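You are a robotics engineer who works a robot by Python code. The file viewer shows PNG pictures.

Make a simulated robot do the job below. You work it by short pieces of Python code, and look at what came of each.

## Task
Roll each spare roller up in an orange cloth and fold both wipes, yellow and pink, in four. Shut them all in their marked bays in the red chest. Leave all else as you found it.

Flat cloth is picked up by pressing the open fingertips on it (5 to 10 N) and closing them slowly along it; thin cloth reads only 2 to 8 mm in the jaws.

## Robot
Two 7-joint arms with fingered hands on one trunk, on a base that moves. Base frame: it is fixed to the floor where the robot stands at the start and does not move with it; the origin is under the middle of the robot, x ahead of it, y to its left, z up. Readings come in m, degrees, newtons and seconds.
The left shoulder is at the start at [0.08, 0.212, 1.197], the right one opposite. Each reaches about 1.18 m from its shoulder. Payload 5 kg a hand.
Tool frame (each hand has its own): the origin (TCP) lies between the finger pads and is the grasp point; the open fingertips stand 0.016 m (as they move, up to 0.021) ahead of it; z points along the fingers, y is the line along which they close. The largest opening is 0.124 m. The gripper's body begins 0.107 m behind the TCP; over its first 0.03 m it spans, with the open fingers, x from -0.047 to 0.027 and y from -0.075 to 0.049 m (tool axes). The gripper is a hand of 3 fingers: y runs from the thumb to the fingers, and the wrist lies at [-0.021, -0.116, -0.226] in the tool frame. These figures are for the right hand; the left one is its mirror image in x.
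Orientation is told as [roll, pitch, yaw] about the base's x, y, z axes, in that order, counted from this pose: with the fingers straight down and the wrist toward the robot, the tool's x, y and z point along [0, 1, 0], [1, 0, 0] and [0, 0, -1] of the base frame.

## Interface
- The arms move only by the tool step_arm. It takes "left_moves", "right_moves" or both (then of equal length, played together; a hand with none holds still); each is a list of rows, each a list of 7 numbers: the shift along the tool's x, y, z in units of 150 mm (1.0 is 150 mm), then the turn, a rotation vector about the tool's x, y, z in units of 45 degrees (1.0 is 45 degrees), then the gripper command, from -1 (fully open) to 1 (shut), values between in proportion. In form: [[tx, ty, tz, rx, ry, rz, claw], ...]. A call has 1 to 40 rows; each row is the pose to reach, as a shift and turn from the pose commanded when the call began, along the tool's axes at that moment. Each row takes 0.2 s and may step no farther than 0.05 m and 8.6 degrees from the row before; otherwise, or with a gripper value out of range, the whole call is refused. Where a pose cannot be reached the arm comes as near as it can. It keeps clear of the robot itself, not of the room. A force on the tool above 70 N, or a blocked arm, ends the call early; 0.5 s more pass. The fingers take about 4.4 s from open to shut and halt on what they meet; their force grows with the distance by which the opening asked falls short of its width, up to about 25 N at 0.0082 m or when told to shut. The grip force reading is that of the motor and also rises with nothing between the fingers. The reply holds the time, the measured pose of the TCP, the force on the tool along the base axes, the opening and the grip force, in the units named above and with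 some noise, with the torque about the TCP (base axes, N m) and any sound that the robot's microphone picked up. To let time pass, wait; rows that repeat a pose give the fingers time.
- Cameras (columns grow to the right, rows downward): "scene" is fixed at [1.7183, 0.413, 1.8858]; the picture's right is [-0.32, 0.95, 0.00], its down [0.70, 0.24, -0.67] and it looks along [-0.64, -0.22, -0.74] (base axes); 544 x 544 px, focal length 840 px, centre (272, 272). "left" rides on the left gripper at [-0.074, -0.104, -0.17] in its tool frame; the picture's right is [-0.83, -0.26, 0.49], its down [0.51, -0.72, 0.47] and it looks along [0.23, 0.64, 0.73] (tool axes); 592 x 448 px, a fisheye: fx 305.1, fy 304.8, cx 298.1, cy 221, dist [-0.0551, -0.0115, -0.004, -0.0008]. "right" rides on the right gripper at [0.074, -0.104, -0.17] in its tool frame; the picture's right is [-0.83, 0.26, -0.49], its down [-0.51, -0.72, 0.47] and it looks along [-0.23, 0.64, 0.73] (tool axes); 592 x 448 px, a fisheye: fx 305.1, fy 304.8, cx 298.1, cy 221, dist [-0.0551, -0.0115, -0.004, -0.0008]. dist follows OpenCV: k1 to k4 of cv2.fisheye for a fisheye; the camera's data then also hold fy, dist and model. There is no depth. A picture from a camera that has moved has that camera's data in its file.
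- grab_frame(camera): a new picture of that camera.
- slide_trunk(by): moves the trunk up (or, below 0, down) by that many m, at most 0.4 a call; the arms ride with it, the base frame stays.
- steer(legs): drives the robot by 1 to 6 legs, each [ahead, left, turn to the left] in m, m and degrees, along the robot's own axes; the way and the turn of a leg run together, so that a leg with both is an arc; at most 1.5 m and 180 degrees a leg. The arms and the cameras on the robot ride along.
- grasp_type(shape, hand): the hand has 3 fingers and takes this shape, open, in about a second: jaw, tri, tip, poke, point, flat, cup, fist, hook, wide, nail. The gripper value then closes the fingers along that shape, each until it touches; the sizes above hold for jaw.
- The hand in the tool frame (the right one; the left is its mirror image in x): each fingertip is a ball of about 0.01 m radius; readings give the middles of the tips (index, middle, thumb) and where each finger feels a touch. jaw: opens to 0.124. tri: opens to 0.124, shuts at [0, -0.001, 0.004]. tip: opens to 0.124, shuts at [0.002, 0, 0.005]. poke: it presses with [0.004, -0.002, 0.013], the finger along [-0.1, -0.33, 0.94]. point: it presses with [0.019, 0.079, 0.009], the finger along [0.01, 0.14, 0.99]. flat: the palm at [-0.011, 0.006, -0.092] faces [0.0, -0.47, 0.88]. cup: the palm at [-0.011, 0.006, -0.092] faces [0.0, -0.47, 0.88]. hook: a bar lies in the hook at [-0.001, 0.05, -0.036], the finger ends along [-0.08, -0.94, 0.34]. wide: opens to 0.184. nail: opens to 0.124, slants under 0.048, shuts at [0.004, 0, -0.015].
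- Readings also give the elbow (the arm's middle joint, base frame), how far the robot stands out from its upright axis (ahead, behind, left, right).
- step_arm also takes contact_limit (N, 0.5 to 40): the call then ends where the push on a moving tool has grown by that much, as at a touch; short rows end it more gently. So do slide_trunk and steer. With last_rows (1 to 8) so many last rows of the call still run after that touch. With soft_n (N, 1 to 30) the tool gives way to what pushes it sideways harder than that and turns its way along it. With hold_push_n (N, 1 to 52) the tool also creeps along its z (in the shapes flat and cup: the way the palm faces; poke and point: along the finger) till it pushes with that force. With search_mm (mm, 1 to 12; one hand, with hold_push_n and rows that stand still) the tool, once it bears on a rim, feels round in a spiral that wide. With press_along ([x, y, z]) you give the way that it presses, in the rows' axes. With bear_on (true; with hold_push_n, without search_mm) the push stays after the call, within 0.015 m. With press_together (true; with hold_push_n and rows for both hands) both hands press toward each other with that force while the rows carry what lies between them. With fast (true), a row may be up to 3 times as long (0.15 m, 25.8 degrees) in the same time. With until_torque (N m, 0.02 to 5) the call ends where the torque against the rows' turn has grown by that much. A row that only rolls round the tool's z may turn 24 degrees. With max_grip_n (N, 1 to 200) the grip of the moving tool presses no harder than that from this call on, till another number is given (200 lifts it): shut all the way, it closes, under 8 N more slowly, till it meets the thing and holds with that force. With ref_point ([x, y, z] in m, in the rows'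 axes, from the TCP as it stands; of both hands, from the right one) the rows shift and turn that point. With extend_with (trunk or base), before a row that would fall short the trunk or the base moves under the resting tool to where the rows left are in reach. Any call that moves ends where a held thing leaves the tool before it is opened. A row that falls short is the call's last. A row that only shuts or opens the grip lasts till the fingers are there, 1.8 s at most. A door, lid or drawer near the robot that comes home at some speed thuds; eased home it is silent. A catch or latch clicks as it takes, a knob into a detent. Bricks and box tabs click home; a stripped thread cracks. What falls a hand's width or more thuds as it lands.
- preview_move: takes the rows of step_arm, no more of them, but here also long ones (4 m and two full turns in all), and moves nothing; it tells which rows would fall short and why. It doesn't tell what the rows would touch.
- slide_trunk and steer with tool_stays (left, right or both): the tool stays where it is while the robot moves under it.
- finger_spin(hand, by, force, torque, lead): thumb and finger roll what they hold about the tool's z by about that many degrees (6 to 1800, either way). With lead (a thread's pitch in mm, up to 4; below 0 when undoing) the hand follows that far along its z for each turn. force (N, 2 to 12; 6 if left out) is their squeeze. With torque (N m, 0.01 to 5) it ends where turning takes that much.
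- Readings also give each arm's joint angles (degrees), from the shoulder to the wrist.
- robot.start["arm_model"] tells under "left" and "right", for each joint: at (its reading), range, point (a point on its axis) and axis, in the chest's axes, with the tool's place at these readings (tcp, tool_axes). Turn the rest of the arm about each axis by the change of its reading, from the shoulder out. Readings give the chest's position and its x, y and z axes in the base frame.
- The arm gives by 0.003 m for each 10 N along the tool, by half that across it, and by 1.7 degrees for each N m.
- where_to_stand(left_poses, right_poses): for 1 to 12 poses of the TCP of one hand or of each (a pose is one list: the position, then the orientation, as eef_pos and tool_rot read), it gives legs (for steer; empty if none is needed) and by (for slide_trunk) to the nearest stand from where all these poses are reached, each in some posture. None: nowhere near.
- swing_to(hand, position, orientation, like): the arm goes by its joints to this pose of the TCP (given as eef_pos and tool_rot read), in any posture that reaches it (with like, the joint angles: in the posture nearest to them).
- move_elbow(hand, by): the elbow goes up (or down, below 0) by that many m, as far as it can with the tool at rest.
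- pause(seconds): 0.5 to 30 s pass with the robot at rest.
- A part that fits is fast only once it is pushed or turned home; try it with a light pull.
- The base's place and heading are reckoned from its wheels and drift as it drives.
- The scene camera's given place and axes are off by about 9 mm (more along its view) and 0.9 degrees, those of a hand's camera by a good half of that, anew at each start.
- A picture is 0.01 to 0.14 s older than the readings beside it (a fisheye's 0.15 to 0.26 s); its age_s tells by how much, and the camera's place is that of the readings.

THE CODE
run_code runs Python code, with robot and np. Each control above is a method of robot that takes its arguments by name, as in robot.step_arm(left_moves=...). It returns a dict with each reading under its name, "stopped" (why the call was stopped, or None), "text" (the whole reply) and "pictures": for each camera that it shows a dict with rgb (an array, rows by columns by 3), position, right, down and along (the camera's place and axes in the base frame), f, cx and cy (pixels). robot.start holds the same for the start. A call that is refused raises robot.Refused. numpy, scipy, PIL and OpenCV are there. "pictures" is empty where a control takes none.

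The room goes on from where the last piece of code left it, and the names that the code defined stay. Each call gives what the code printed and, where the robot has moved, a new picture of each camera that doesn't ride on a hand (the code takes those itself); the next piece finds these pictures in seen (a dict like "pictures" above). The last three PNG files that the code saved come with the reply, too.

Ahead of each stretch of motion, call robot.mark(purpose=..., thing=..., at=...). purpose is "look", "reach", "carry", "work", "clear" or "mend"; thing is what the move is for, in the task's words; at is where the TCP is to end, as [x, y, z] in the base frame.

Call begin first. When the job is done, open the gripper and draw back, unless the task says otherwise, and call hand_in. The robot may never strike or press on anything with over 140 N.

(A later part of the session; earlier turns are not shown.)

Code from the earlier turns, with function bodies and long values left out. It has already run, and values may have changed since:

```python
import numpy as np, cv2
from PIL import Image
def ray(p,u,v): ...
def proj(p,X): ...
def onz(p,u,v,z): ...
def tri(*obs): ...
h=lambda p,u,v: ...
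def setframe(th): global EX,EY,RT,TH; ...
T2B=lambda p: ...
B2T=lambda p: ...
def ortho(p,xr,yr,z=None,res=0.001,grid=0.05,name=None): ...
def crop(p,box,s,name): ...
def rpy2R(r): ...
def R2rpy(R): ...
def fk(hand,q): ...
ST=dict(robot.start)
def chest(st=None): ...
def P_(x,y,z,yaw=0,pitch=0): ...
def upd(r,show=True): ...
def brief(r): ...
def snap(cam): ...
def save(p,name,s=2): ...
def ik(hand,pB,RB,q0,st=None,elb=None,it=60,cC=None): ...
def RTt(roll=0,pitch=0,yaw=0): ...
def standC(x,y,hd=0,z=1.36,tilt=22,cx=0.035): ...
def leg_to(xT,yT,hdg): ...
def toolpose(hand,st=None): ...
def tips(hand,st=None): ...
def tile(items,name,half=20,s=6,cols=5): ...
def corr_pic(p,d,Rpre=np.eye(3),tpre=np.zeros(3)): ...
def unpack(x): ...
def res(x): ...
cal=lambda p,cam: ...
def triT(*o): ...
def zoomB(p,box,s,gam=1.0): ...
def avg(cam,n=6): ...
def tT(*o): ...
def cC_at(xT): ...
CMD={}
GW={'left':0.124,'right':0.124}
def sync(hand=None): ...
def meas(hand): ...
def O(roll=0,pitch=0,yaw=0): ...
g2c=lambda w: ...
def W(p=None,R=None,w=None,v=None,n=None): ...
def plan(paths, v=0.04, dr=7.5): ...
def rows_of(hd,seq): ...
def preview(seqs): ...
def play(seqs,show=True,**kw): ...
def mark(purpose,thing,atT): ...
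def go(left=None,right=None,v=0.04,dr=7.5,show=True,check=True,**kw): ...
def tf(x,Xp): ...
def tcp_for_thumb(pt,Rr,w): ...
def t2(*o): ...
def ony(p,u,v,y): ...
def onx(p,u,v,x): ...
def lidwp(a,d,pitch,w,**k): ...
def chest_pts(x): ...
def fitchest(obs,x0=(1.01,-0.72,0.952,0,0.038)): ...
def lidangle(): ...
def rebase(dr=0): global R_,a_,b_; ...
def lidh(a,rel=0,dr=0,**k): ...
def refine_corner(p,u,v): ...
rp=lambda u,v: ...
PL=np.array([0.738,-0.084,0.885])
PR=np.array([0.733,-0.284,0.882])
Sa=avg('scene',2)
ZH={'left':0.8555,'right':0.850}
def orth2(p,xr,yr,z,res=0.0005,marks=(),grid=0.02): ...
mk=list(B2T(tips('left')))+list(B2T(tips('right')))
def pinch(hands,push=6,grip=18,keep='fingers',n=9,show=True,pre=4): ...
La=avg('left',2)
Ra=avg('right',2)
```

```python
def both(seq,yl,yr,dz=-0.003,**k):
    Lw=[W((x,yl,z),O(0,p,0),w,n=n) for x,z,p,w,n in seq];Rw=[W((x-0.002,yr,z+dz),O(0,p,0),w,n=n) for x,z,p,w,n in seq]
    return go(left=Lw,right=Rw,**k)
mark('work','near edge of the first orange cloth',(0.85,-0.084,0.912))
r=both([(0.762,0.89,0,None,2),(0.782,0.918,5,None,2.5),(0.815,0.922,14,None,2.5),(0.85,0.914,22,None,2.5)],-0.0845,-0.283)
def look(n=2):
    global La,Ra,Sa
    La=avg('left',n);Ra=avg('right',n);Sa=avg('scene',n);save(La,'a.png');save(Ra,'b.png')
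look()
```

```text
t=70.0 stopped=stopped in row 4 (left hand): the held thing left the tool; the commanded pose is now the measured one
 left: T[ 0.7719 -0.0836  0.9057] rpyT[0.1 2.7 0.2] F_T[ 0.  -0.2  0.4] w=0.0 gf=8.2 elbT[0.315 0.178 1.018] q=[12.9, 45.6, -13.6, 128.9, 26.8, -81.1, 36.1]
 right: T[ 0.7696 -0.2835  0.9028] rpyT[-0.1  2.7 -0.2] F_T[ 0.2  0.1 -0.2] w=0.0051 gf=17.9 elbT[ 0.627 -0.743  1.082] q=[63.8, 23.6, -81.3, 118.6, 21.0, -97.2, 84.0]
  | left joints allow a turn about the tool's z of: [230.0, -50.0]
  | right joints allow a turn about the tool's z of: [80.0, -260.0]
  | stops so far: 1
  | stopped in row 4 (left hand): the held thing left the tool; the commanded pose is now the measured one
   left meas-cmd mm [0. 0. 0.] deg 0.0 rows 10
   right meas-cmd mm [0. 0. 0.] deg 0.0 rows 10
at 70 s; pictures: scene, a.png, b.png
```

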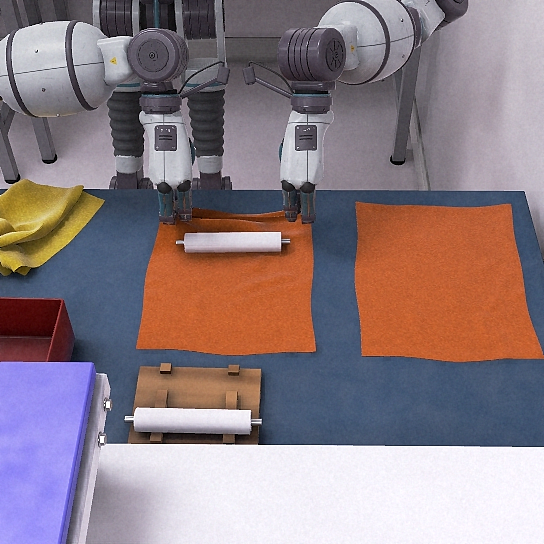

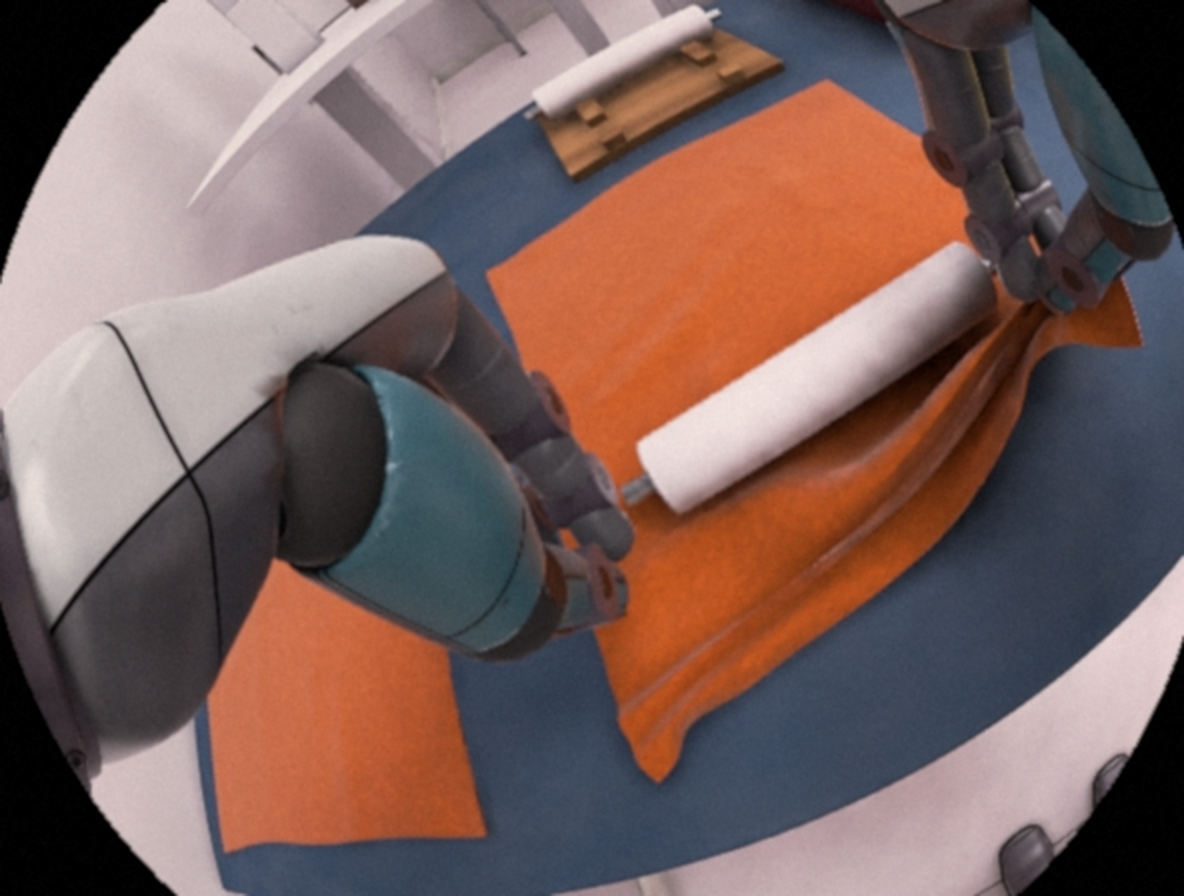

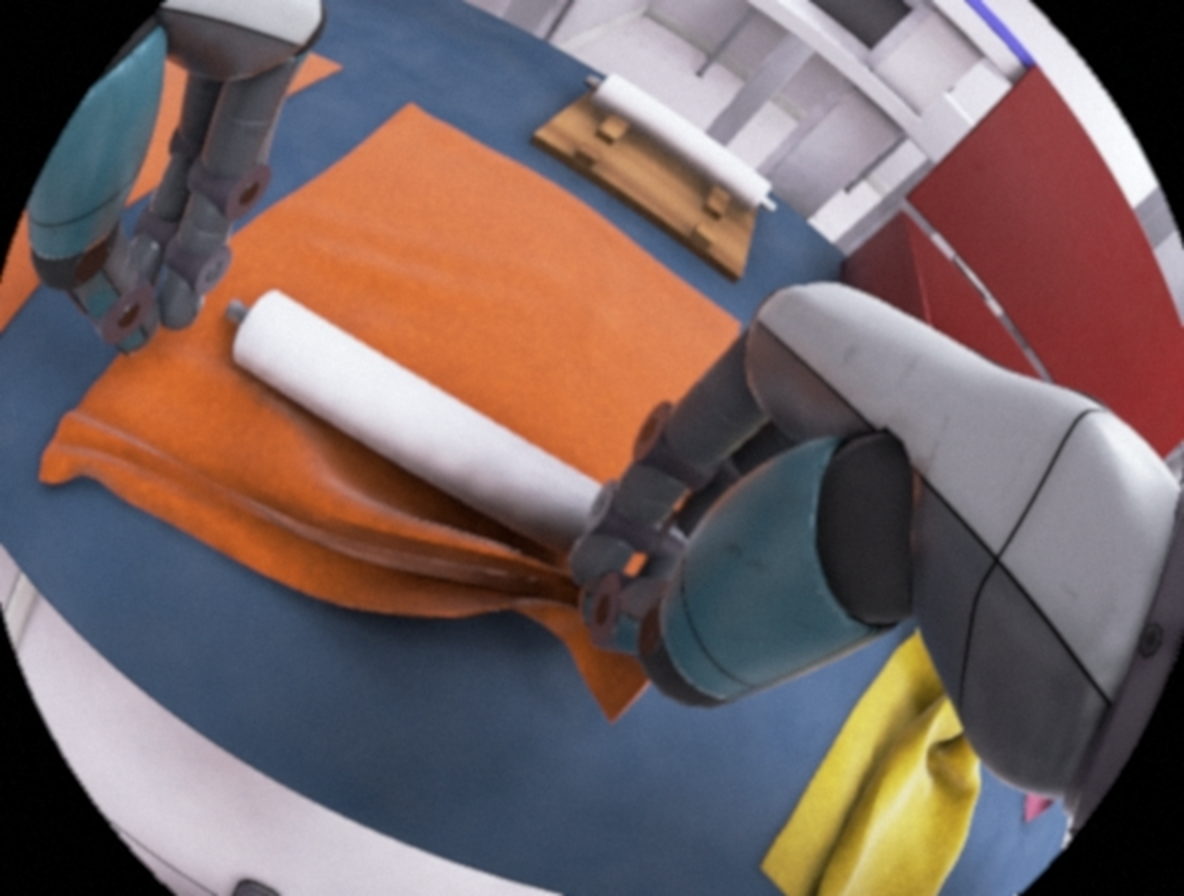

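```python
mk=list(B2T(tips('left')))
Image.fromarray(np.vstack([orth2(La,(0.66,0.86),(-0.36,-0.02),ZH['left'],marks=mk),orth2(Ra,(0.66,0.86),(-0.36,-0.02),ZH['right'],marks=mk),orth2(Sa,(0.66,0.86),(-0.36,-0.02),0.856,marks=mk)])).save('a.png')
Image.fromarray(np.hstack([zoomB(La,(460,70,580,190),6,.7),zoomB(Ra,(240,240,360,360),6,.7)])).save('b.png')
Image.fromarray(zoomB(Ra,(10,100,130,260),7,.7)).save('c.png')
print(ST['left_fingertips'],ST['right_fingertips'])
```

```text
[[-0.0083, 0.0072, 0.0051], [0.0154, 0.0054, 0.0034], [0.0006, -0.0068, 0.003]] [[0.0081, 0.0088, 0.0038], [-0.0168, 0.0083, 0.0033], [0.0, -0.0032, 0.0001]]
at 70 s; pictures: a.png, b.png, c.png
```

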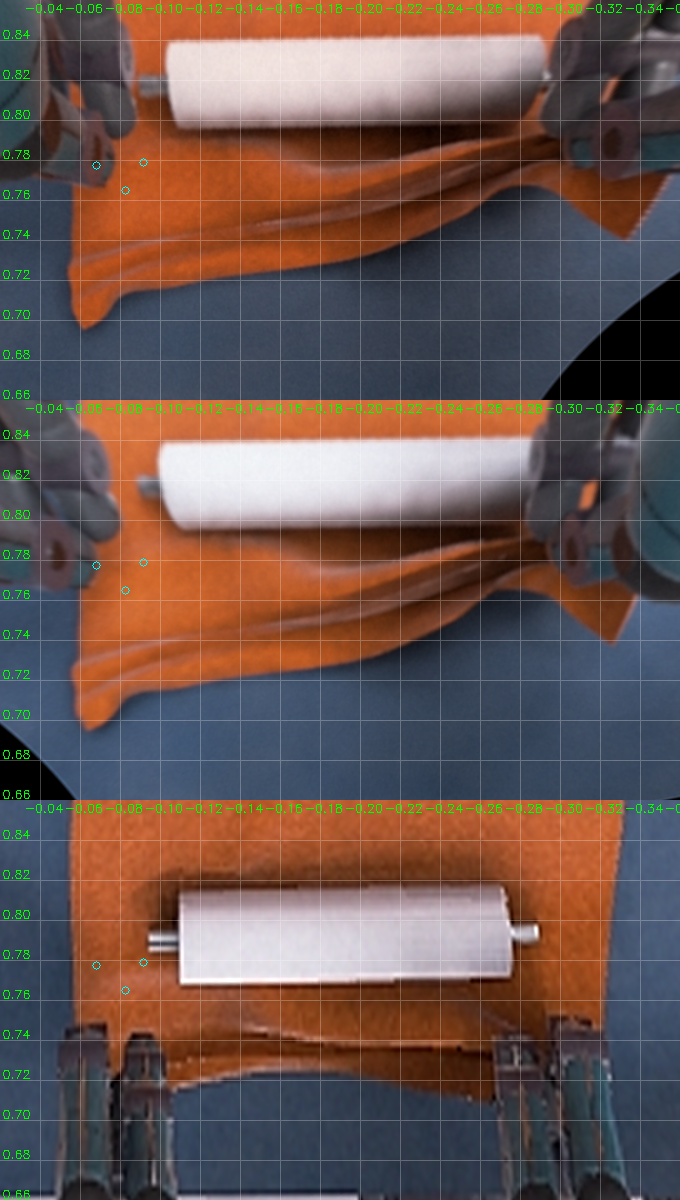

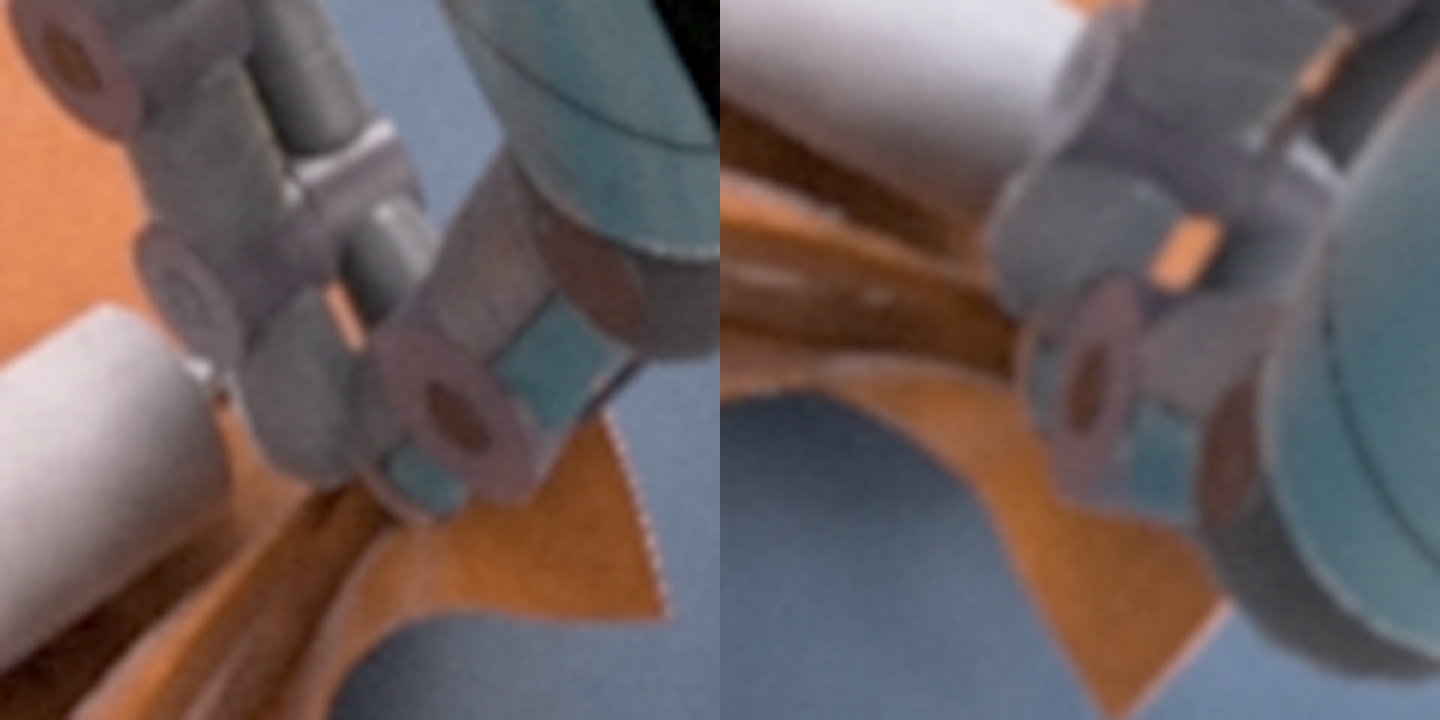

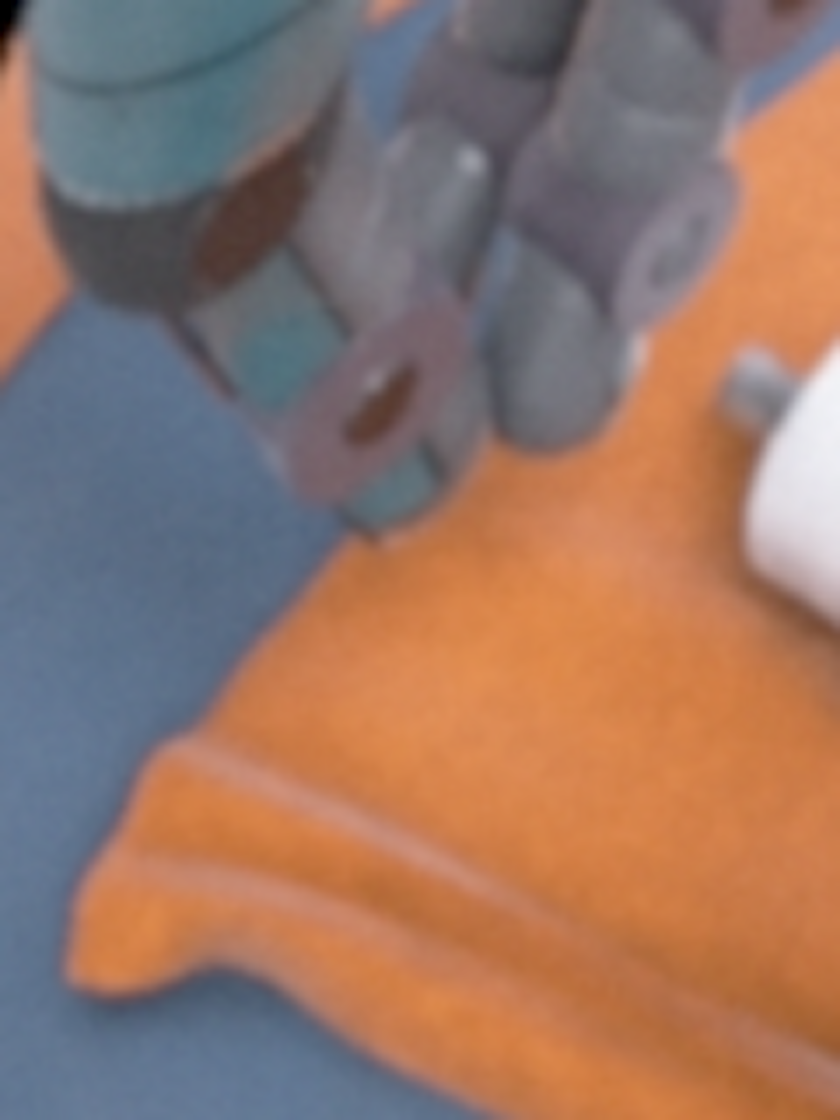

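```python
mark('mend','near edge of the first orange cloth',(0.765,-0.082,0.867))
r=go(left=[W((0.755,-0.082,0.895),O(0,0,0),0.03,n=4),W((0.750,-0.082,0.880),w=0.037,n=2),W((0.750,-0.082,0.872),n=2)],show=False)
print(B2T(tips('left')))
r=pinch(['left'],push=8,grip=25,n=10)
print(ST['left_fingertips'])
p,Rr=CMD['left']
r=go(left=[W(p+[0.001,0,0.012],n=2),W(p+[0.004,0,0.03],n=2)])
print(ST['left_fingertips'])
look()
```

```text
[[ 0.779  -0.0912  0.8666]
 [ 0.778  -0.0674  0.8665]
 [ 0.7213 -0.082   0.8673]]
t=76.2 stopped=None
 left: T[ 0.7663 -0.083   0.8672] rpyT[-0.1 -0.1  0.1] F_T[-0.7 -1.4  8.9] w=0.0024 gf=24.9 elbT[0.283 0.172 1.01 ] q=[7.6, 44.6, -13.5, 127.5, 21.7, -73.6, 36.2]
 right: T[ 0.7694 -0.284   0.9027] rpyT[-0.1  2.7 -0.2] F_T[0.3 0.2 0. ] w=0.0051 gf=18.0 elbT[ 0.627 -0.743  1.082] q=[63.7, 23.6, -81.3, 118.6, 20.9, -97.2, 84.0]
  | left_mean force: [-0.95, -0.72, 8.89]
  | right_mean force: [0.19, 0.31, -0.03]
  | left joints allow a turn about the tool's z of: [230.0, -40.0]
  | stops so far: 1
   left meas-cmd mm [0. 0. 0.] deg 0.0 rows 17
[[-0.0067, 0.0094, 0.0043], [0.015, 0.0046, 0.0016], [0.001, -0.0016, 0.0003]]
t=77.5 stopped=stopped in row 4 (left hand): the held thing left the tool; the commanded pose is now the measured one
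 left: T[ 0.7711 -0.0823  0.8935] rpyT[0.  0.  0.2] F_T[ 0.  -0.3  0.2] w=0.0 gf=25.2 elbT[0.296 0.176 1.015] q=[9.7, 45.2, -12.8, 129.1, 23.6, -76.9, 36.3]
 right: T[ 0.7701 -0.2838  0.9029] rpyT[-0.1  2.7 -0.2] F_T[ 0.2  0.  -0.1] w=0.0051 gf=18.5 elbT[ 0.627 -0.743  1.083] q=[63.8, 23.6, -81.3, 118.6, 20.9, -97.3, 84.0]
  | left joints allow a turn about the tool's z of: [230.0, -40.0]
  | stops so far: 1
  | stopped in row 4 (left hand): the held thing left the tool; the commanded pose is now the measured one
   left meas-cmd mm [0. 0. 0.] deg 0.0 rows 4
[[-0.0099, 0.0087, 0.0053], [0.0144, 0.0033, 0.0017], [0.0001, -0.0005, 0.0008]]
at 78 s; pictures: scene, a.png, b.png
```

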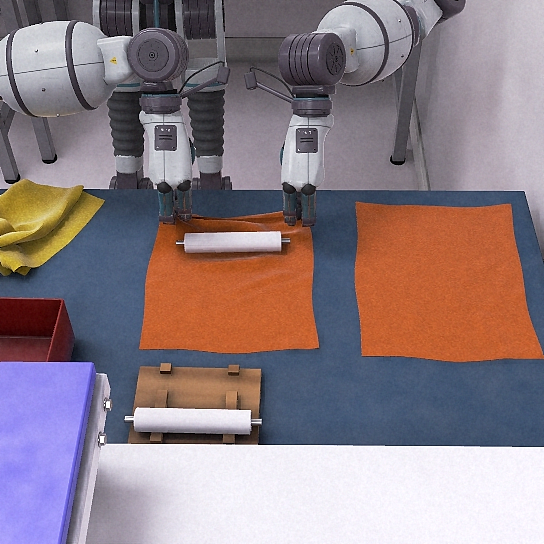

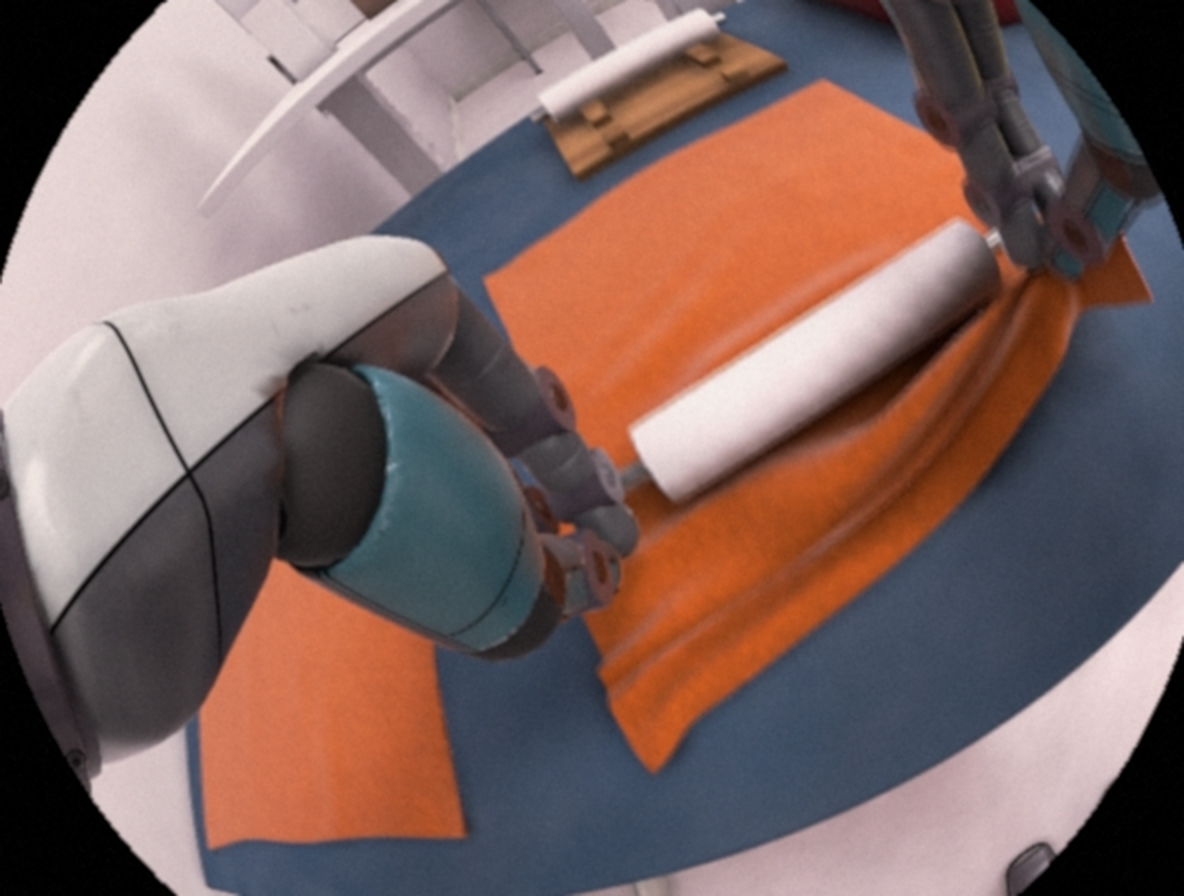

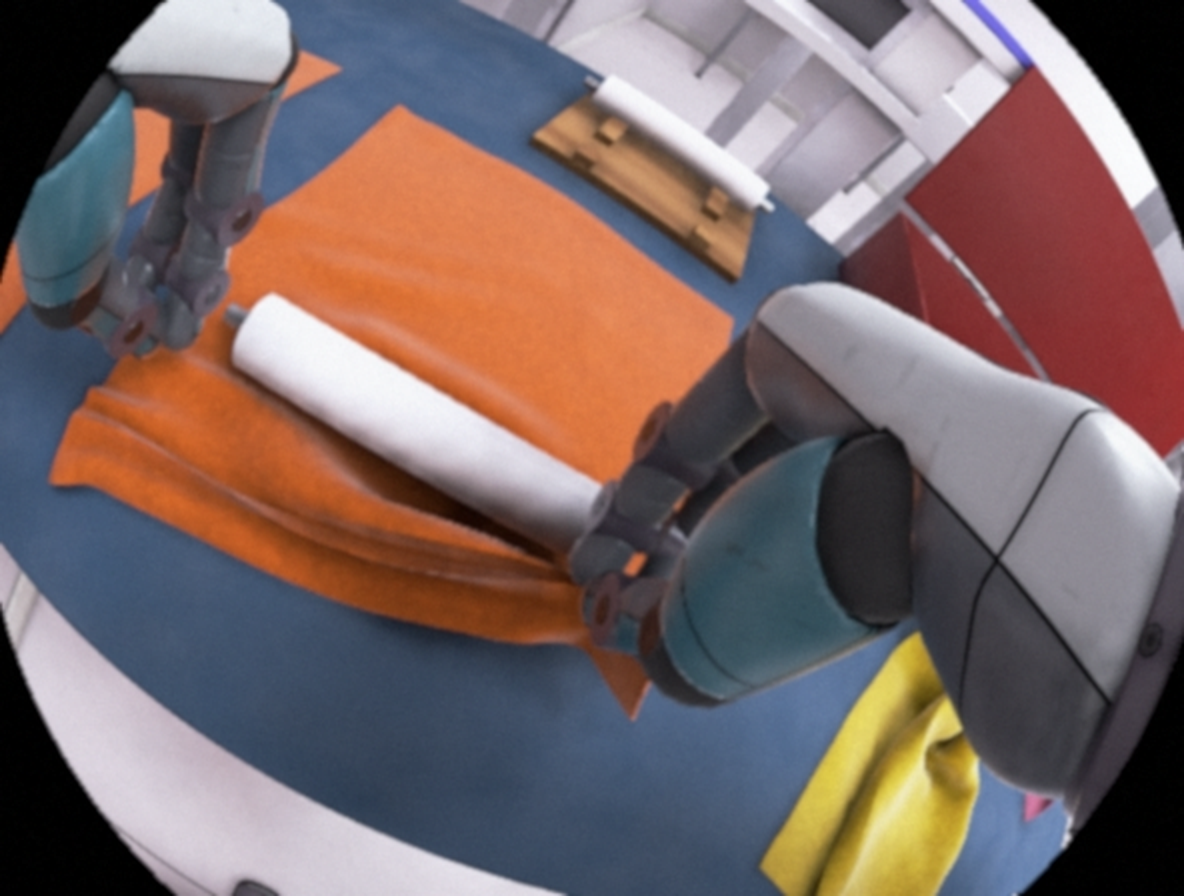

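```python
Rd=O(0,0,-55);wd=0.068;th=np.array([0.718,-0.071,0]);pc=th+Rd[:,1]*(wd/2+0.01)
mark('mend','near edge of the first orange cloth',pc+[0,0,0.87])
r=go(left=[W((pc[0]+0.012,pc[1]+0.012,0.905),O(0,0,-25),0.035,n=5),W((pc[0],pc[1],0.892),Rd,wd,n=6),W((pc[0],pc[1],0.880),n=2)])
print(B2T(tips('left')))
look()
mk=list(B2T(tips('left')))
Image.fromarray(np.vstack([orth2(La,(0.66,0.86),(-0.36,-0.02),ZH['left'],marks=mk),orth2(Ra,(0.66,0.86),(-0.36,-0.02),ZH['right'],marks=mk)])).save('c.png')
```

```text
t=80.8 stopped=None
 left: T[ 0.7431 -0.1067  0.8801] rpyT[  0.   -0.2 -55. ] F_T[0.2 0.  0.3] w=0.0672 gf=0.0 elbT[0.327 0.248 1.109] q=[16.1, 59.8, -22.1, 121.0, 68.1, -56.8, -20.7]
 right: T[ 0.7702 -0.2838  0.903 ] rpyT[-0.1  2.7 -0.2] F_T[ 0.   0.  -0.3] w=0.0051 gf=18.3 elbT[ 0.628 -0.743  1.083] q=[63.8, 23.6, -81.2, 118.6, 21.0, -97.2, 84.0]
  | left joints allow a turn about the tool's z of: [190.0, -80.0]
  | stops so far: 1
   left meas-cmd mm [-0.2  0.3  0.1] deg 0.2 rows 13
[[ 0.7606 -0.1473  0.8753]
 [ 0.7815 -0.1339  0.8753]
 [ 0.7163 -0.0693  0.8756]]
at 81 s; pictures: scene, a.png, b.png, c.png
```

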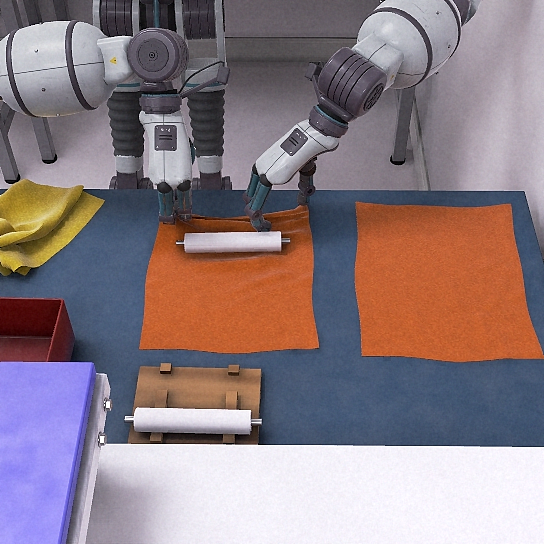

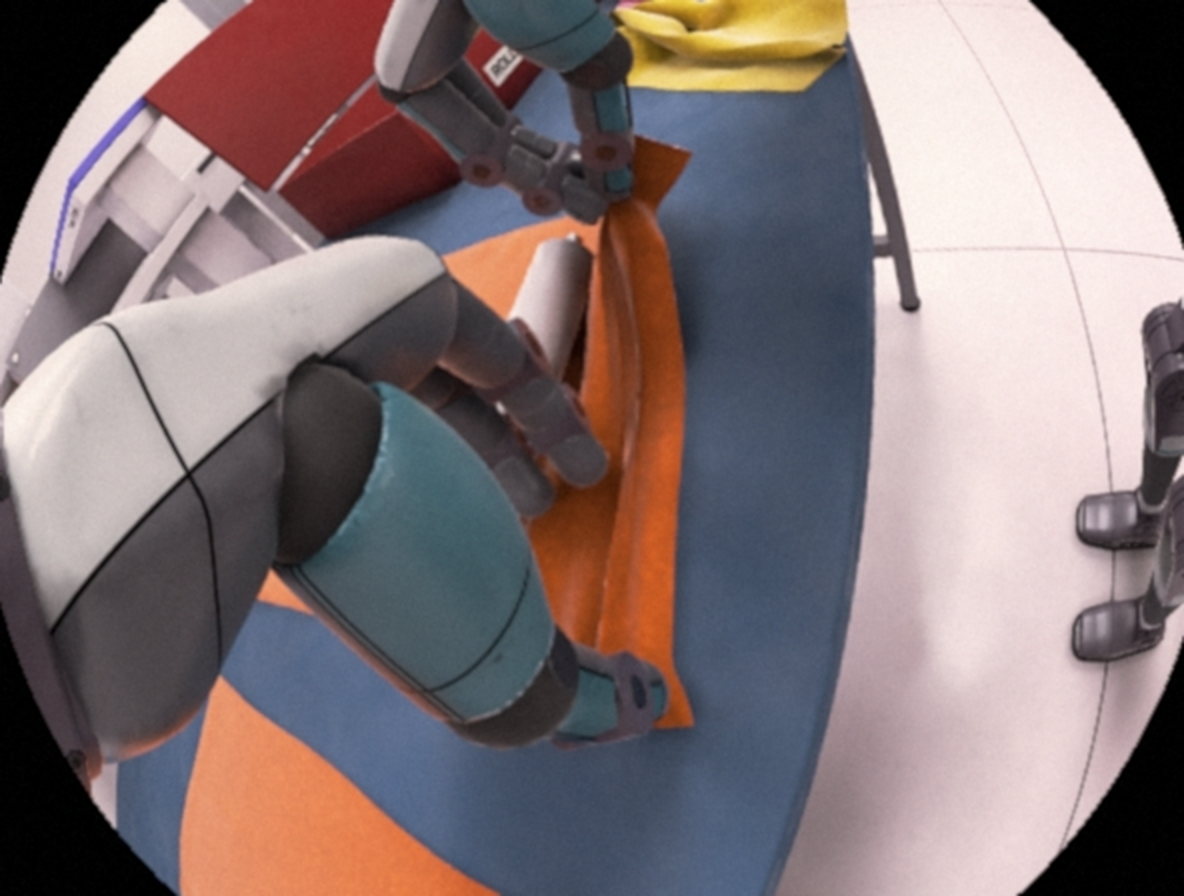

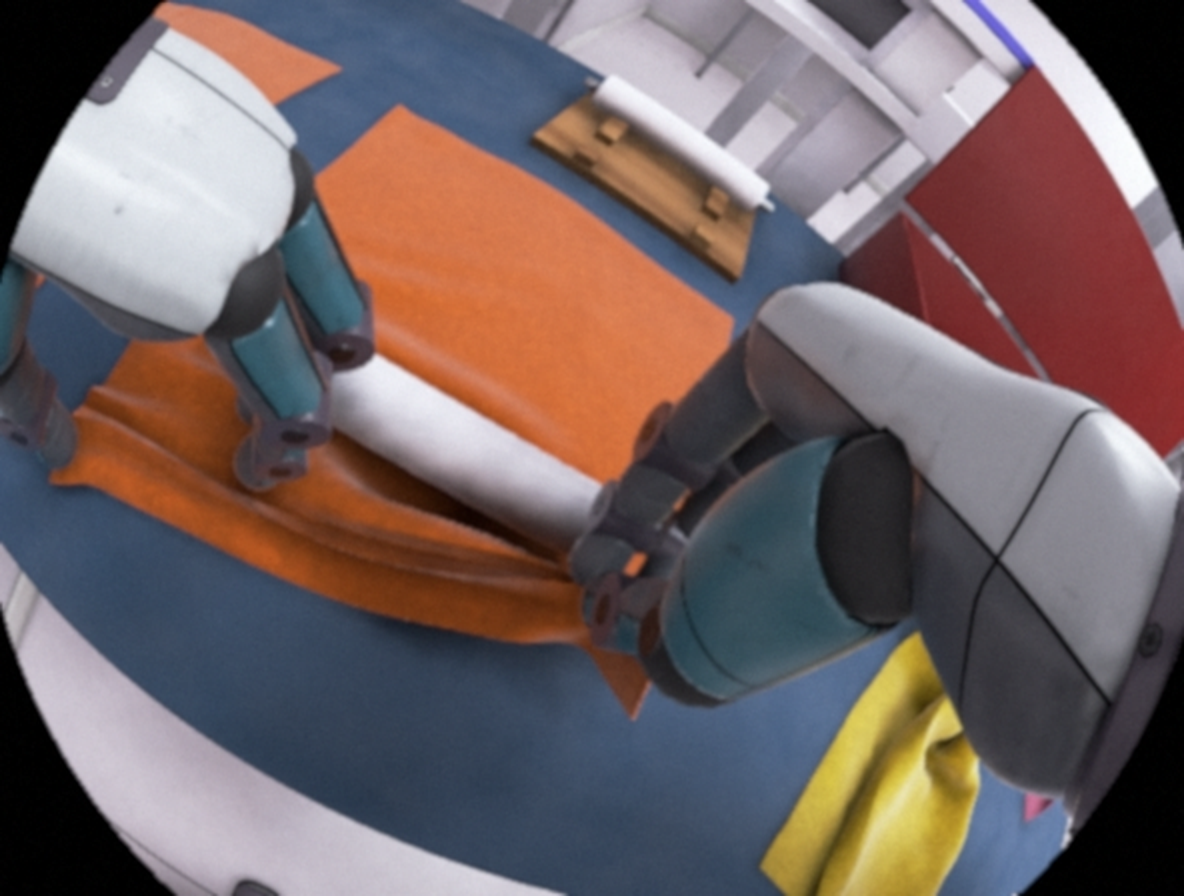

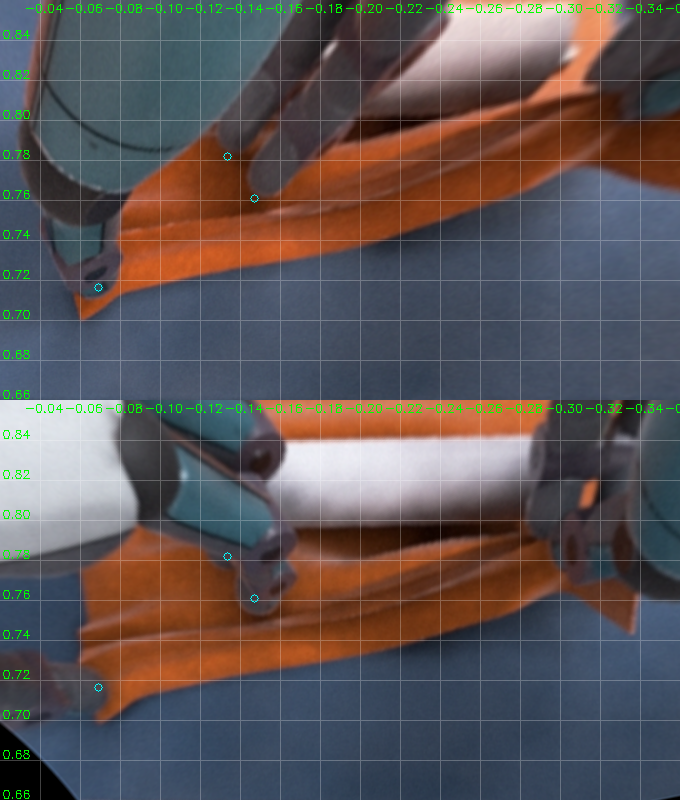

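```python
Rd=O(0,0,-62);th=np.array([0.721,-0.075,0]);pc=th+Rd[:,1]*(wd/2+0.01)
r=go(left=[W((pc[0],pc[1],0.872),Rd,n=2)],show=False)
def pinch_part(hands,w1,push=6,grip=15,keep='fingers',n=8,pre=0,post=1,show=True):
    seqs={}
    for hd in hands:
        p,Rr=CMD[hd];w=GW[hd];sh={'fingers':1,'thumb':-1,'mid':0}[keep if isinstance(keep,str) else keep[hd]]*(w-w1)/2
        yv=Rr[:,1].copy();yv[2]=0;yv/=np.linalg.norm(yv)
        s=[(p,Rr,w)]*pre+[(p+yv*sh*f,Rr,w+(w1-w)*f) for f in np.linspace(0,1,n+1)[1:]]
        seqs[hd]=s+[s[-1]]*post
    return play(seqs,show,hold_push_n=push,max_grip_n=grip)
r=pinch_part(['left'],0.022,n=11,pre=4)
print(ST['left_fingertips'])
look()
Image.fromarray(np.hstack([zoomB(La,(230,220,370,380),5,.7),zoomB(Ra,(30,140,170,300),5,.7)])).save('c.png')
```

```text
t=85.7 stopped=None
 left: T[ 0.7528 -0.1353  0.8664] rpyT[  0.1  -0.3 -61.9] F_T[-0.1 -0.4  7.6] w=0.0183 gf=2.0 elbT[0.351 0.228 1.085] q=[21.0, 55.8, -26.6, 118.1, 69.7, -59.7, -27.8]
 right: T[ 0.7697 -0.2838  0.9029] rpyT[-0.1  2.7 -0.2] F_T[ 0.   0.4 -0.1] w=0.003 gf=18.0 elbT[ 0.627 -0.743  1.083] q=[63.7, 23.6, -81.2, 118.5, 21.0, -97.2, 84.0]
  | left joints allow a turn about the tool's z of: [170.0, -80.0]
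  | stops so far: 1
   left meas-cmd mm [0. 0. 0.] deg 0.0 rows 16
[[-0.0093, 0.0135, 0.0032], [0.0147, 0.0187, 0.0037], [-0.0007, -0.0101, 0.0012]]
at 86 s; pictures: scene, a.png, b.png, c.png
```

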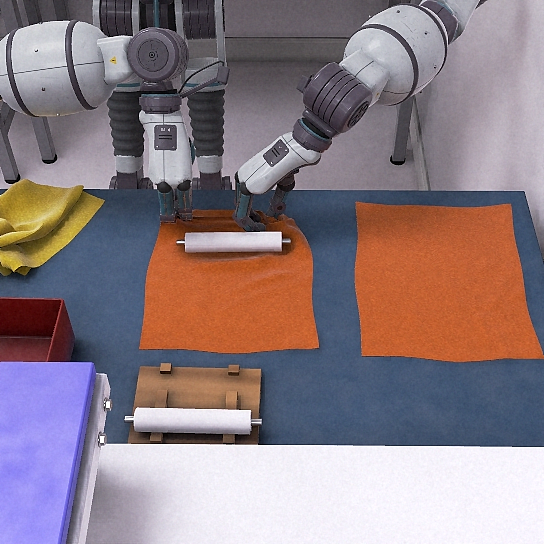

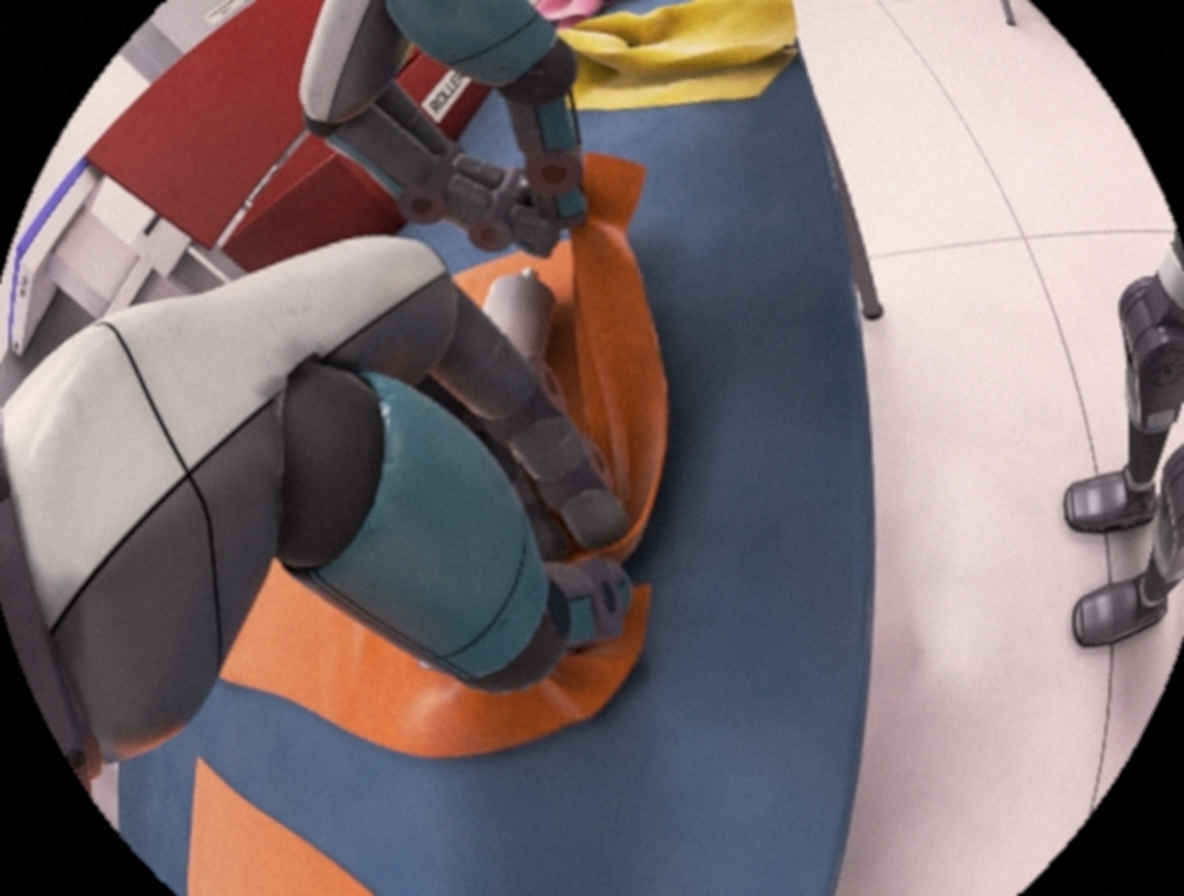

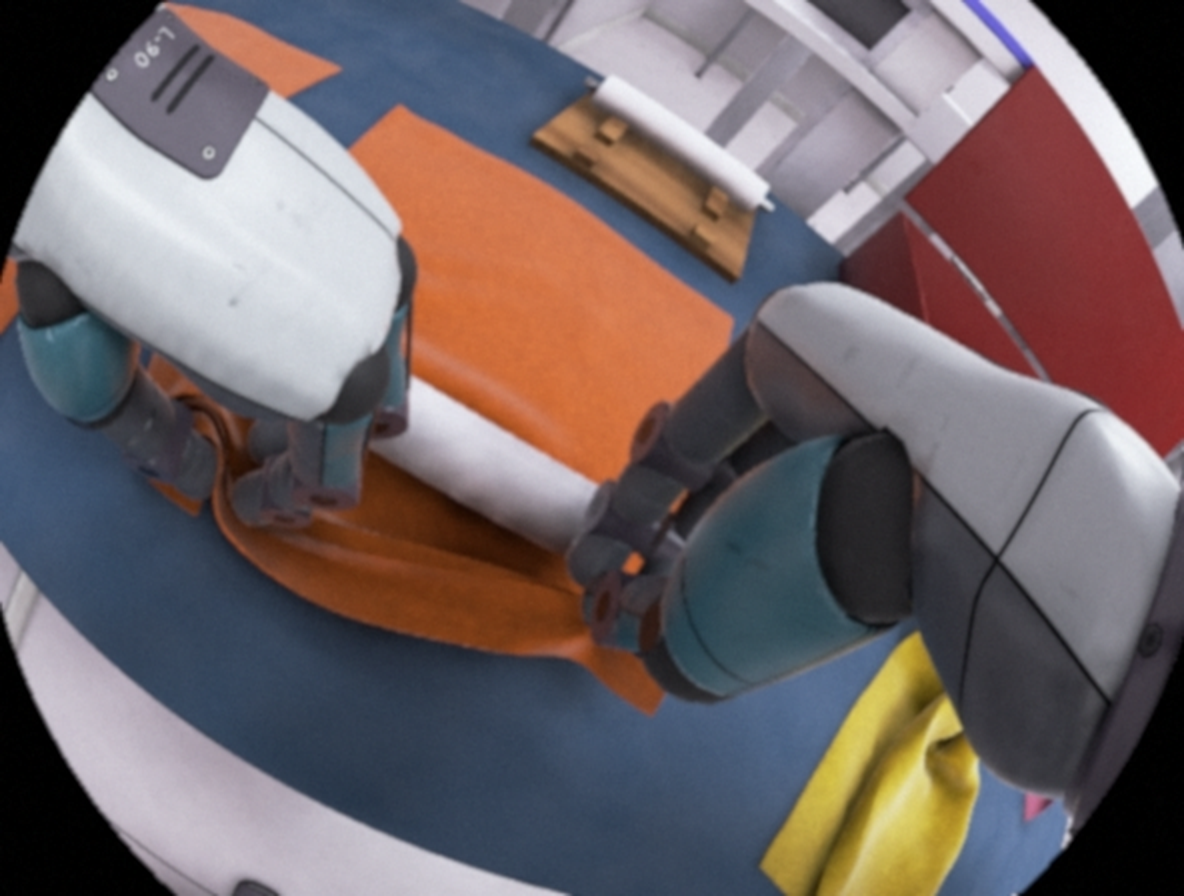

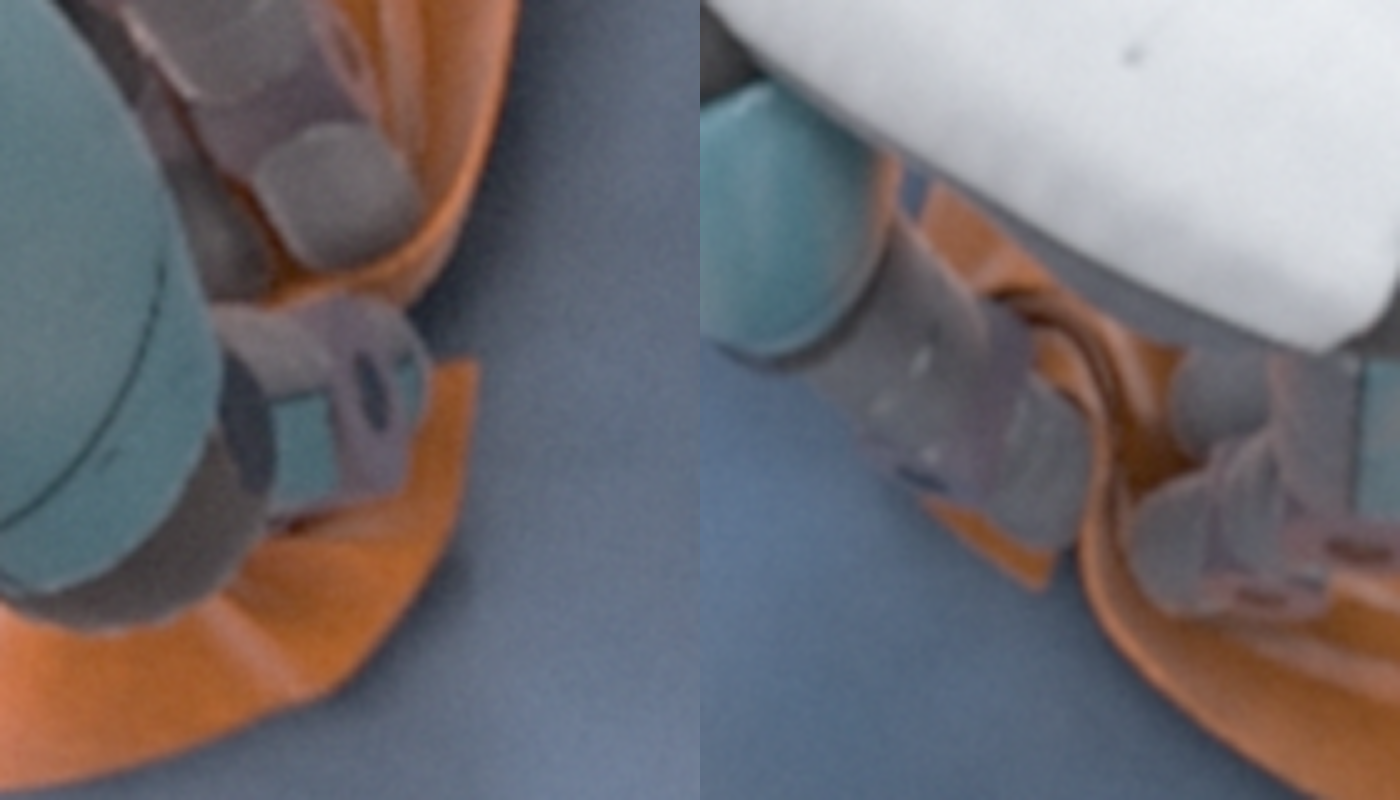

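```python
r=pinch_part(['left'],0.0,push=5,grip=14,n=6,post=3,keep='mid')
print(ST['left_fingertips'])
Lb=avg('left',1);Rb=avg('right',1)
p,Rr=CMD['left']
r=go(left=[W(p+[0.0,0.002,0.010],n=2),W(p+[0.004,0.012,0.032],n=3)])
print(ST['left_fingertips'])
look()
Image.fromarray(np.hstack([zoomB(Lb,(230,220,370,380),5,.7),zoomB(Rb,(30,140,170,300),5,.7)])).save('c.png')
```

```text
t=87.9 stopped=stopped in row 5 (right hand): the held thing left the tool; the commanded pose is now the measured one
 left: T[ 0.7526 -0.1347  0.8669] rpyT[  0.1  -0.2 -61.9] F_T[ 0.1 -0.   1.1] w=0.0117 gf=14.3 elbT[0.351 0.228 1.086] q=[21.1, 55.9, -26.6, 118.2, 69.7, -59.8, -27.6]
 right: T[ 0.7702 -0.2838  0.9031] rpyT[-0.1  2.7 -0.2] F_T[ 0.   0.  -0.1] w=0.0 gf=14.2 elbT[ 0.628 -0.743  1.083] q=[63.8, 23.6, -81.2, 118.6, 21.0, -97.3, 84.0]
  | left_mean force: [0.48, -0.42, 5.11]
  | right_mean force: [-0.12, 0.33, -0.12]
  | left joints allow a turn about the tool's z of: [170.0, -80.0]
  | stops so far: 1
  | stopped in row 5 (right hand): the held thing left the tool; the commanded pose is now the measured one
   left meas-cmd mm [0. 0. 0.] deg 0.0 rows 9
[[-0.008, 0.0139, 0.003], [0.0152, 0.0132, 0.003], [-0.0007, -0.0056, 0.0015]]
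t=89.5 stopped=None
 left: T[ 0.7566 -0.1224  0.8982] rpyT[  0.1  -0.2 -61.9] F_T[ 0.3 -0.6  0.2] w=0.0069 gf=13.9 elbT[0.354 0.24  1.103] q=[22.3, 58.1, -24.9, 119.5, 72.7, -61.4, -27.1]
 right: T[ 0.7702 -0.2839  0.903 ] rpyT[-0.1  2.8 -0.2] F_T[ 0.2 -0.1  0. ] w=0.0 gf=3.2 elbT[ 0.628 -0.743  1.083] q=[63.8, 23.6, -81.2, 118.6, 21.0, -97.3, 84.0]
  | left joints allow a turn about the tool's z of: [180.0, -80.0]
  | stops so far: 1
   left meas-cmd mm [ 0.   0.3 -0.7] deg 0.0 rows 5
[[-0.0085, 0.0129, 0.0039], [0.0164, 0.0113, 0.003], [-0.0007, -0.0056, 0.0015]]
at 90 s; pictures: scene, a.png, b.png, c.png
```

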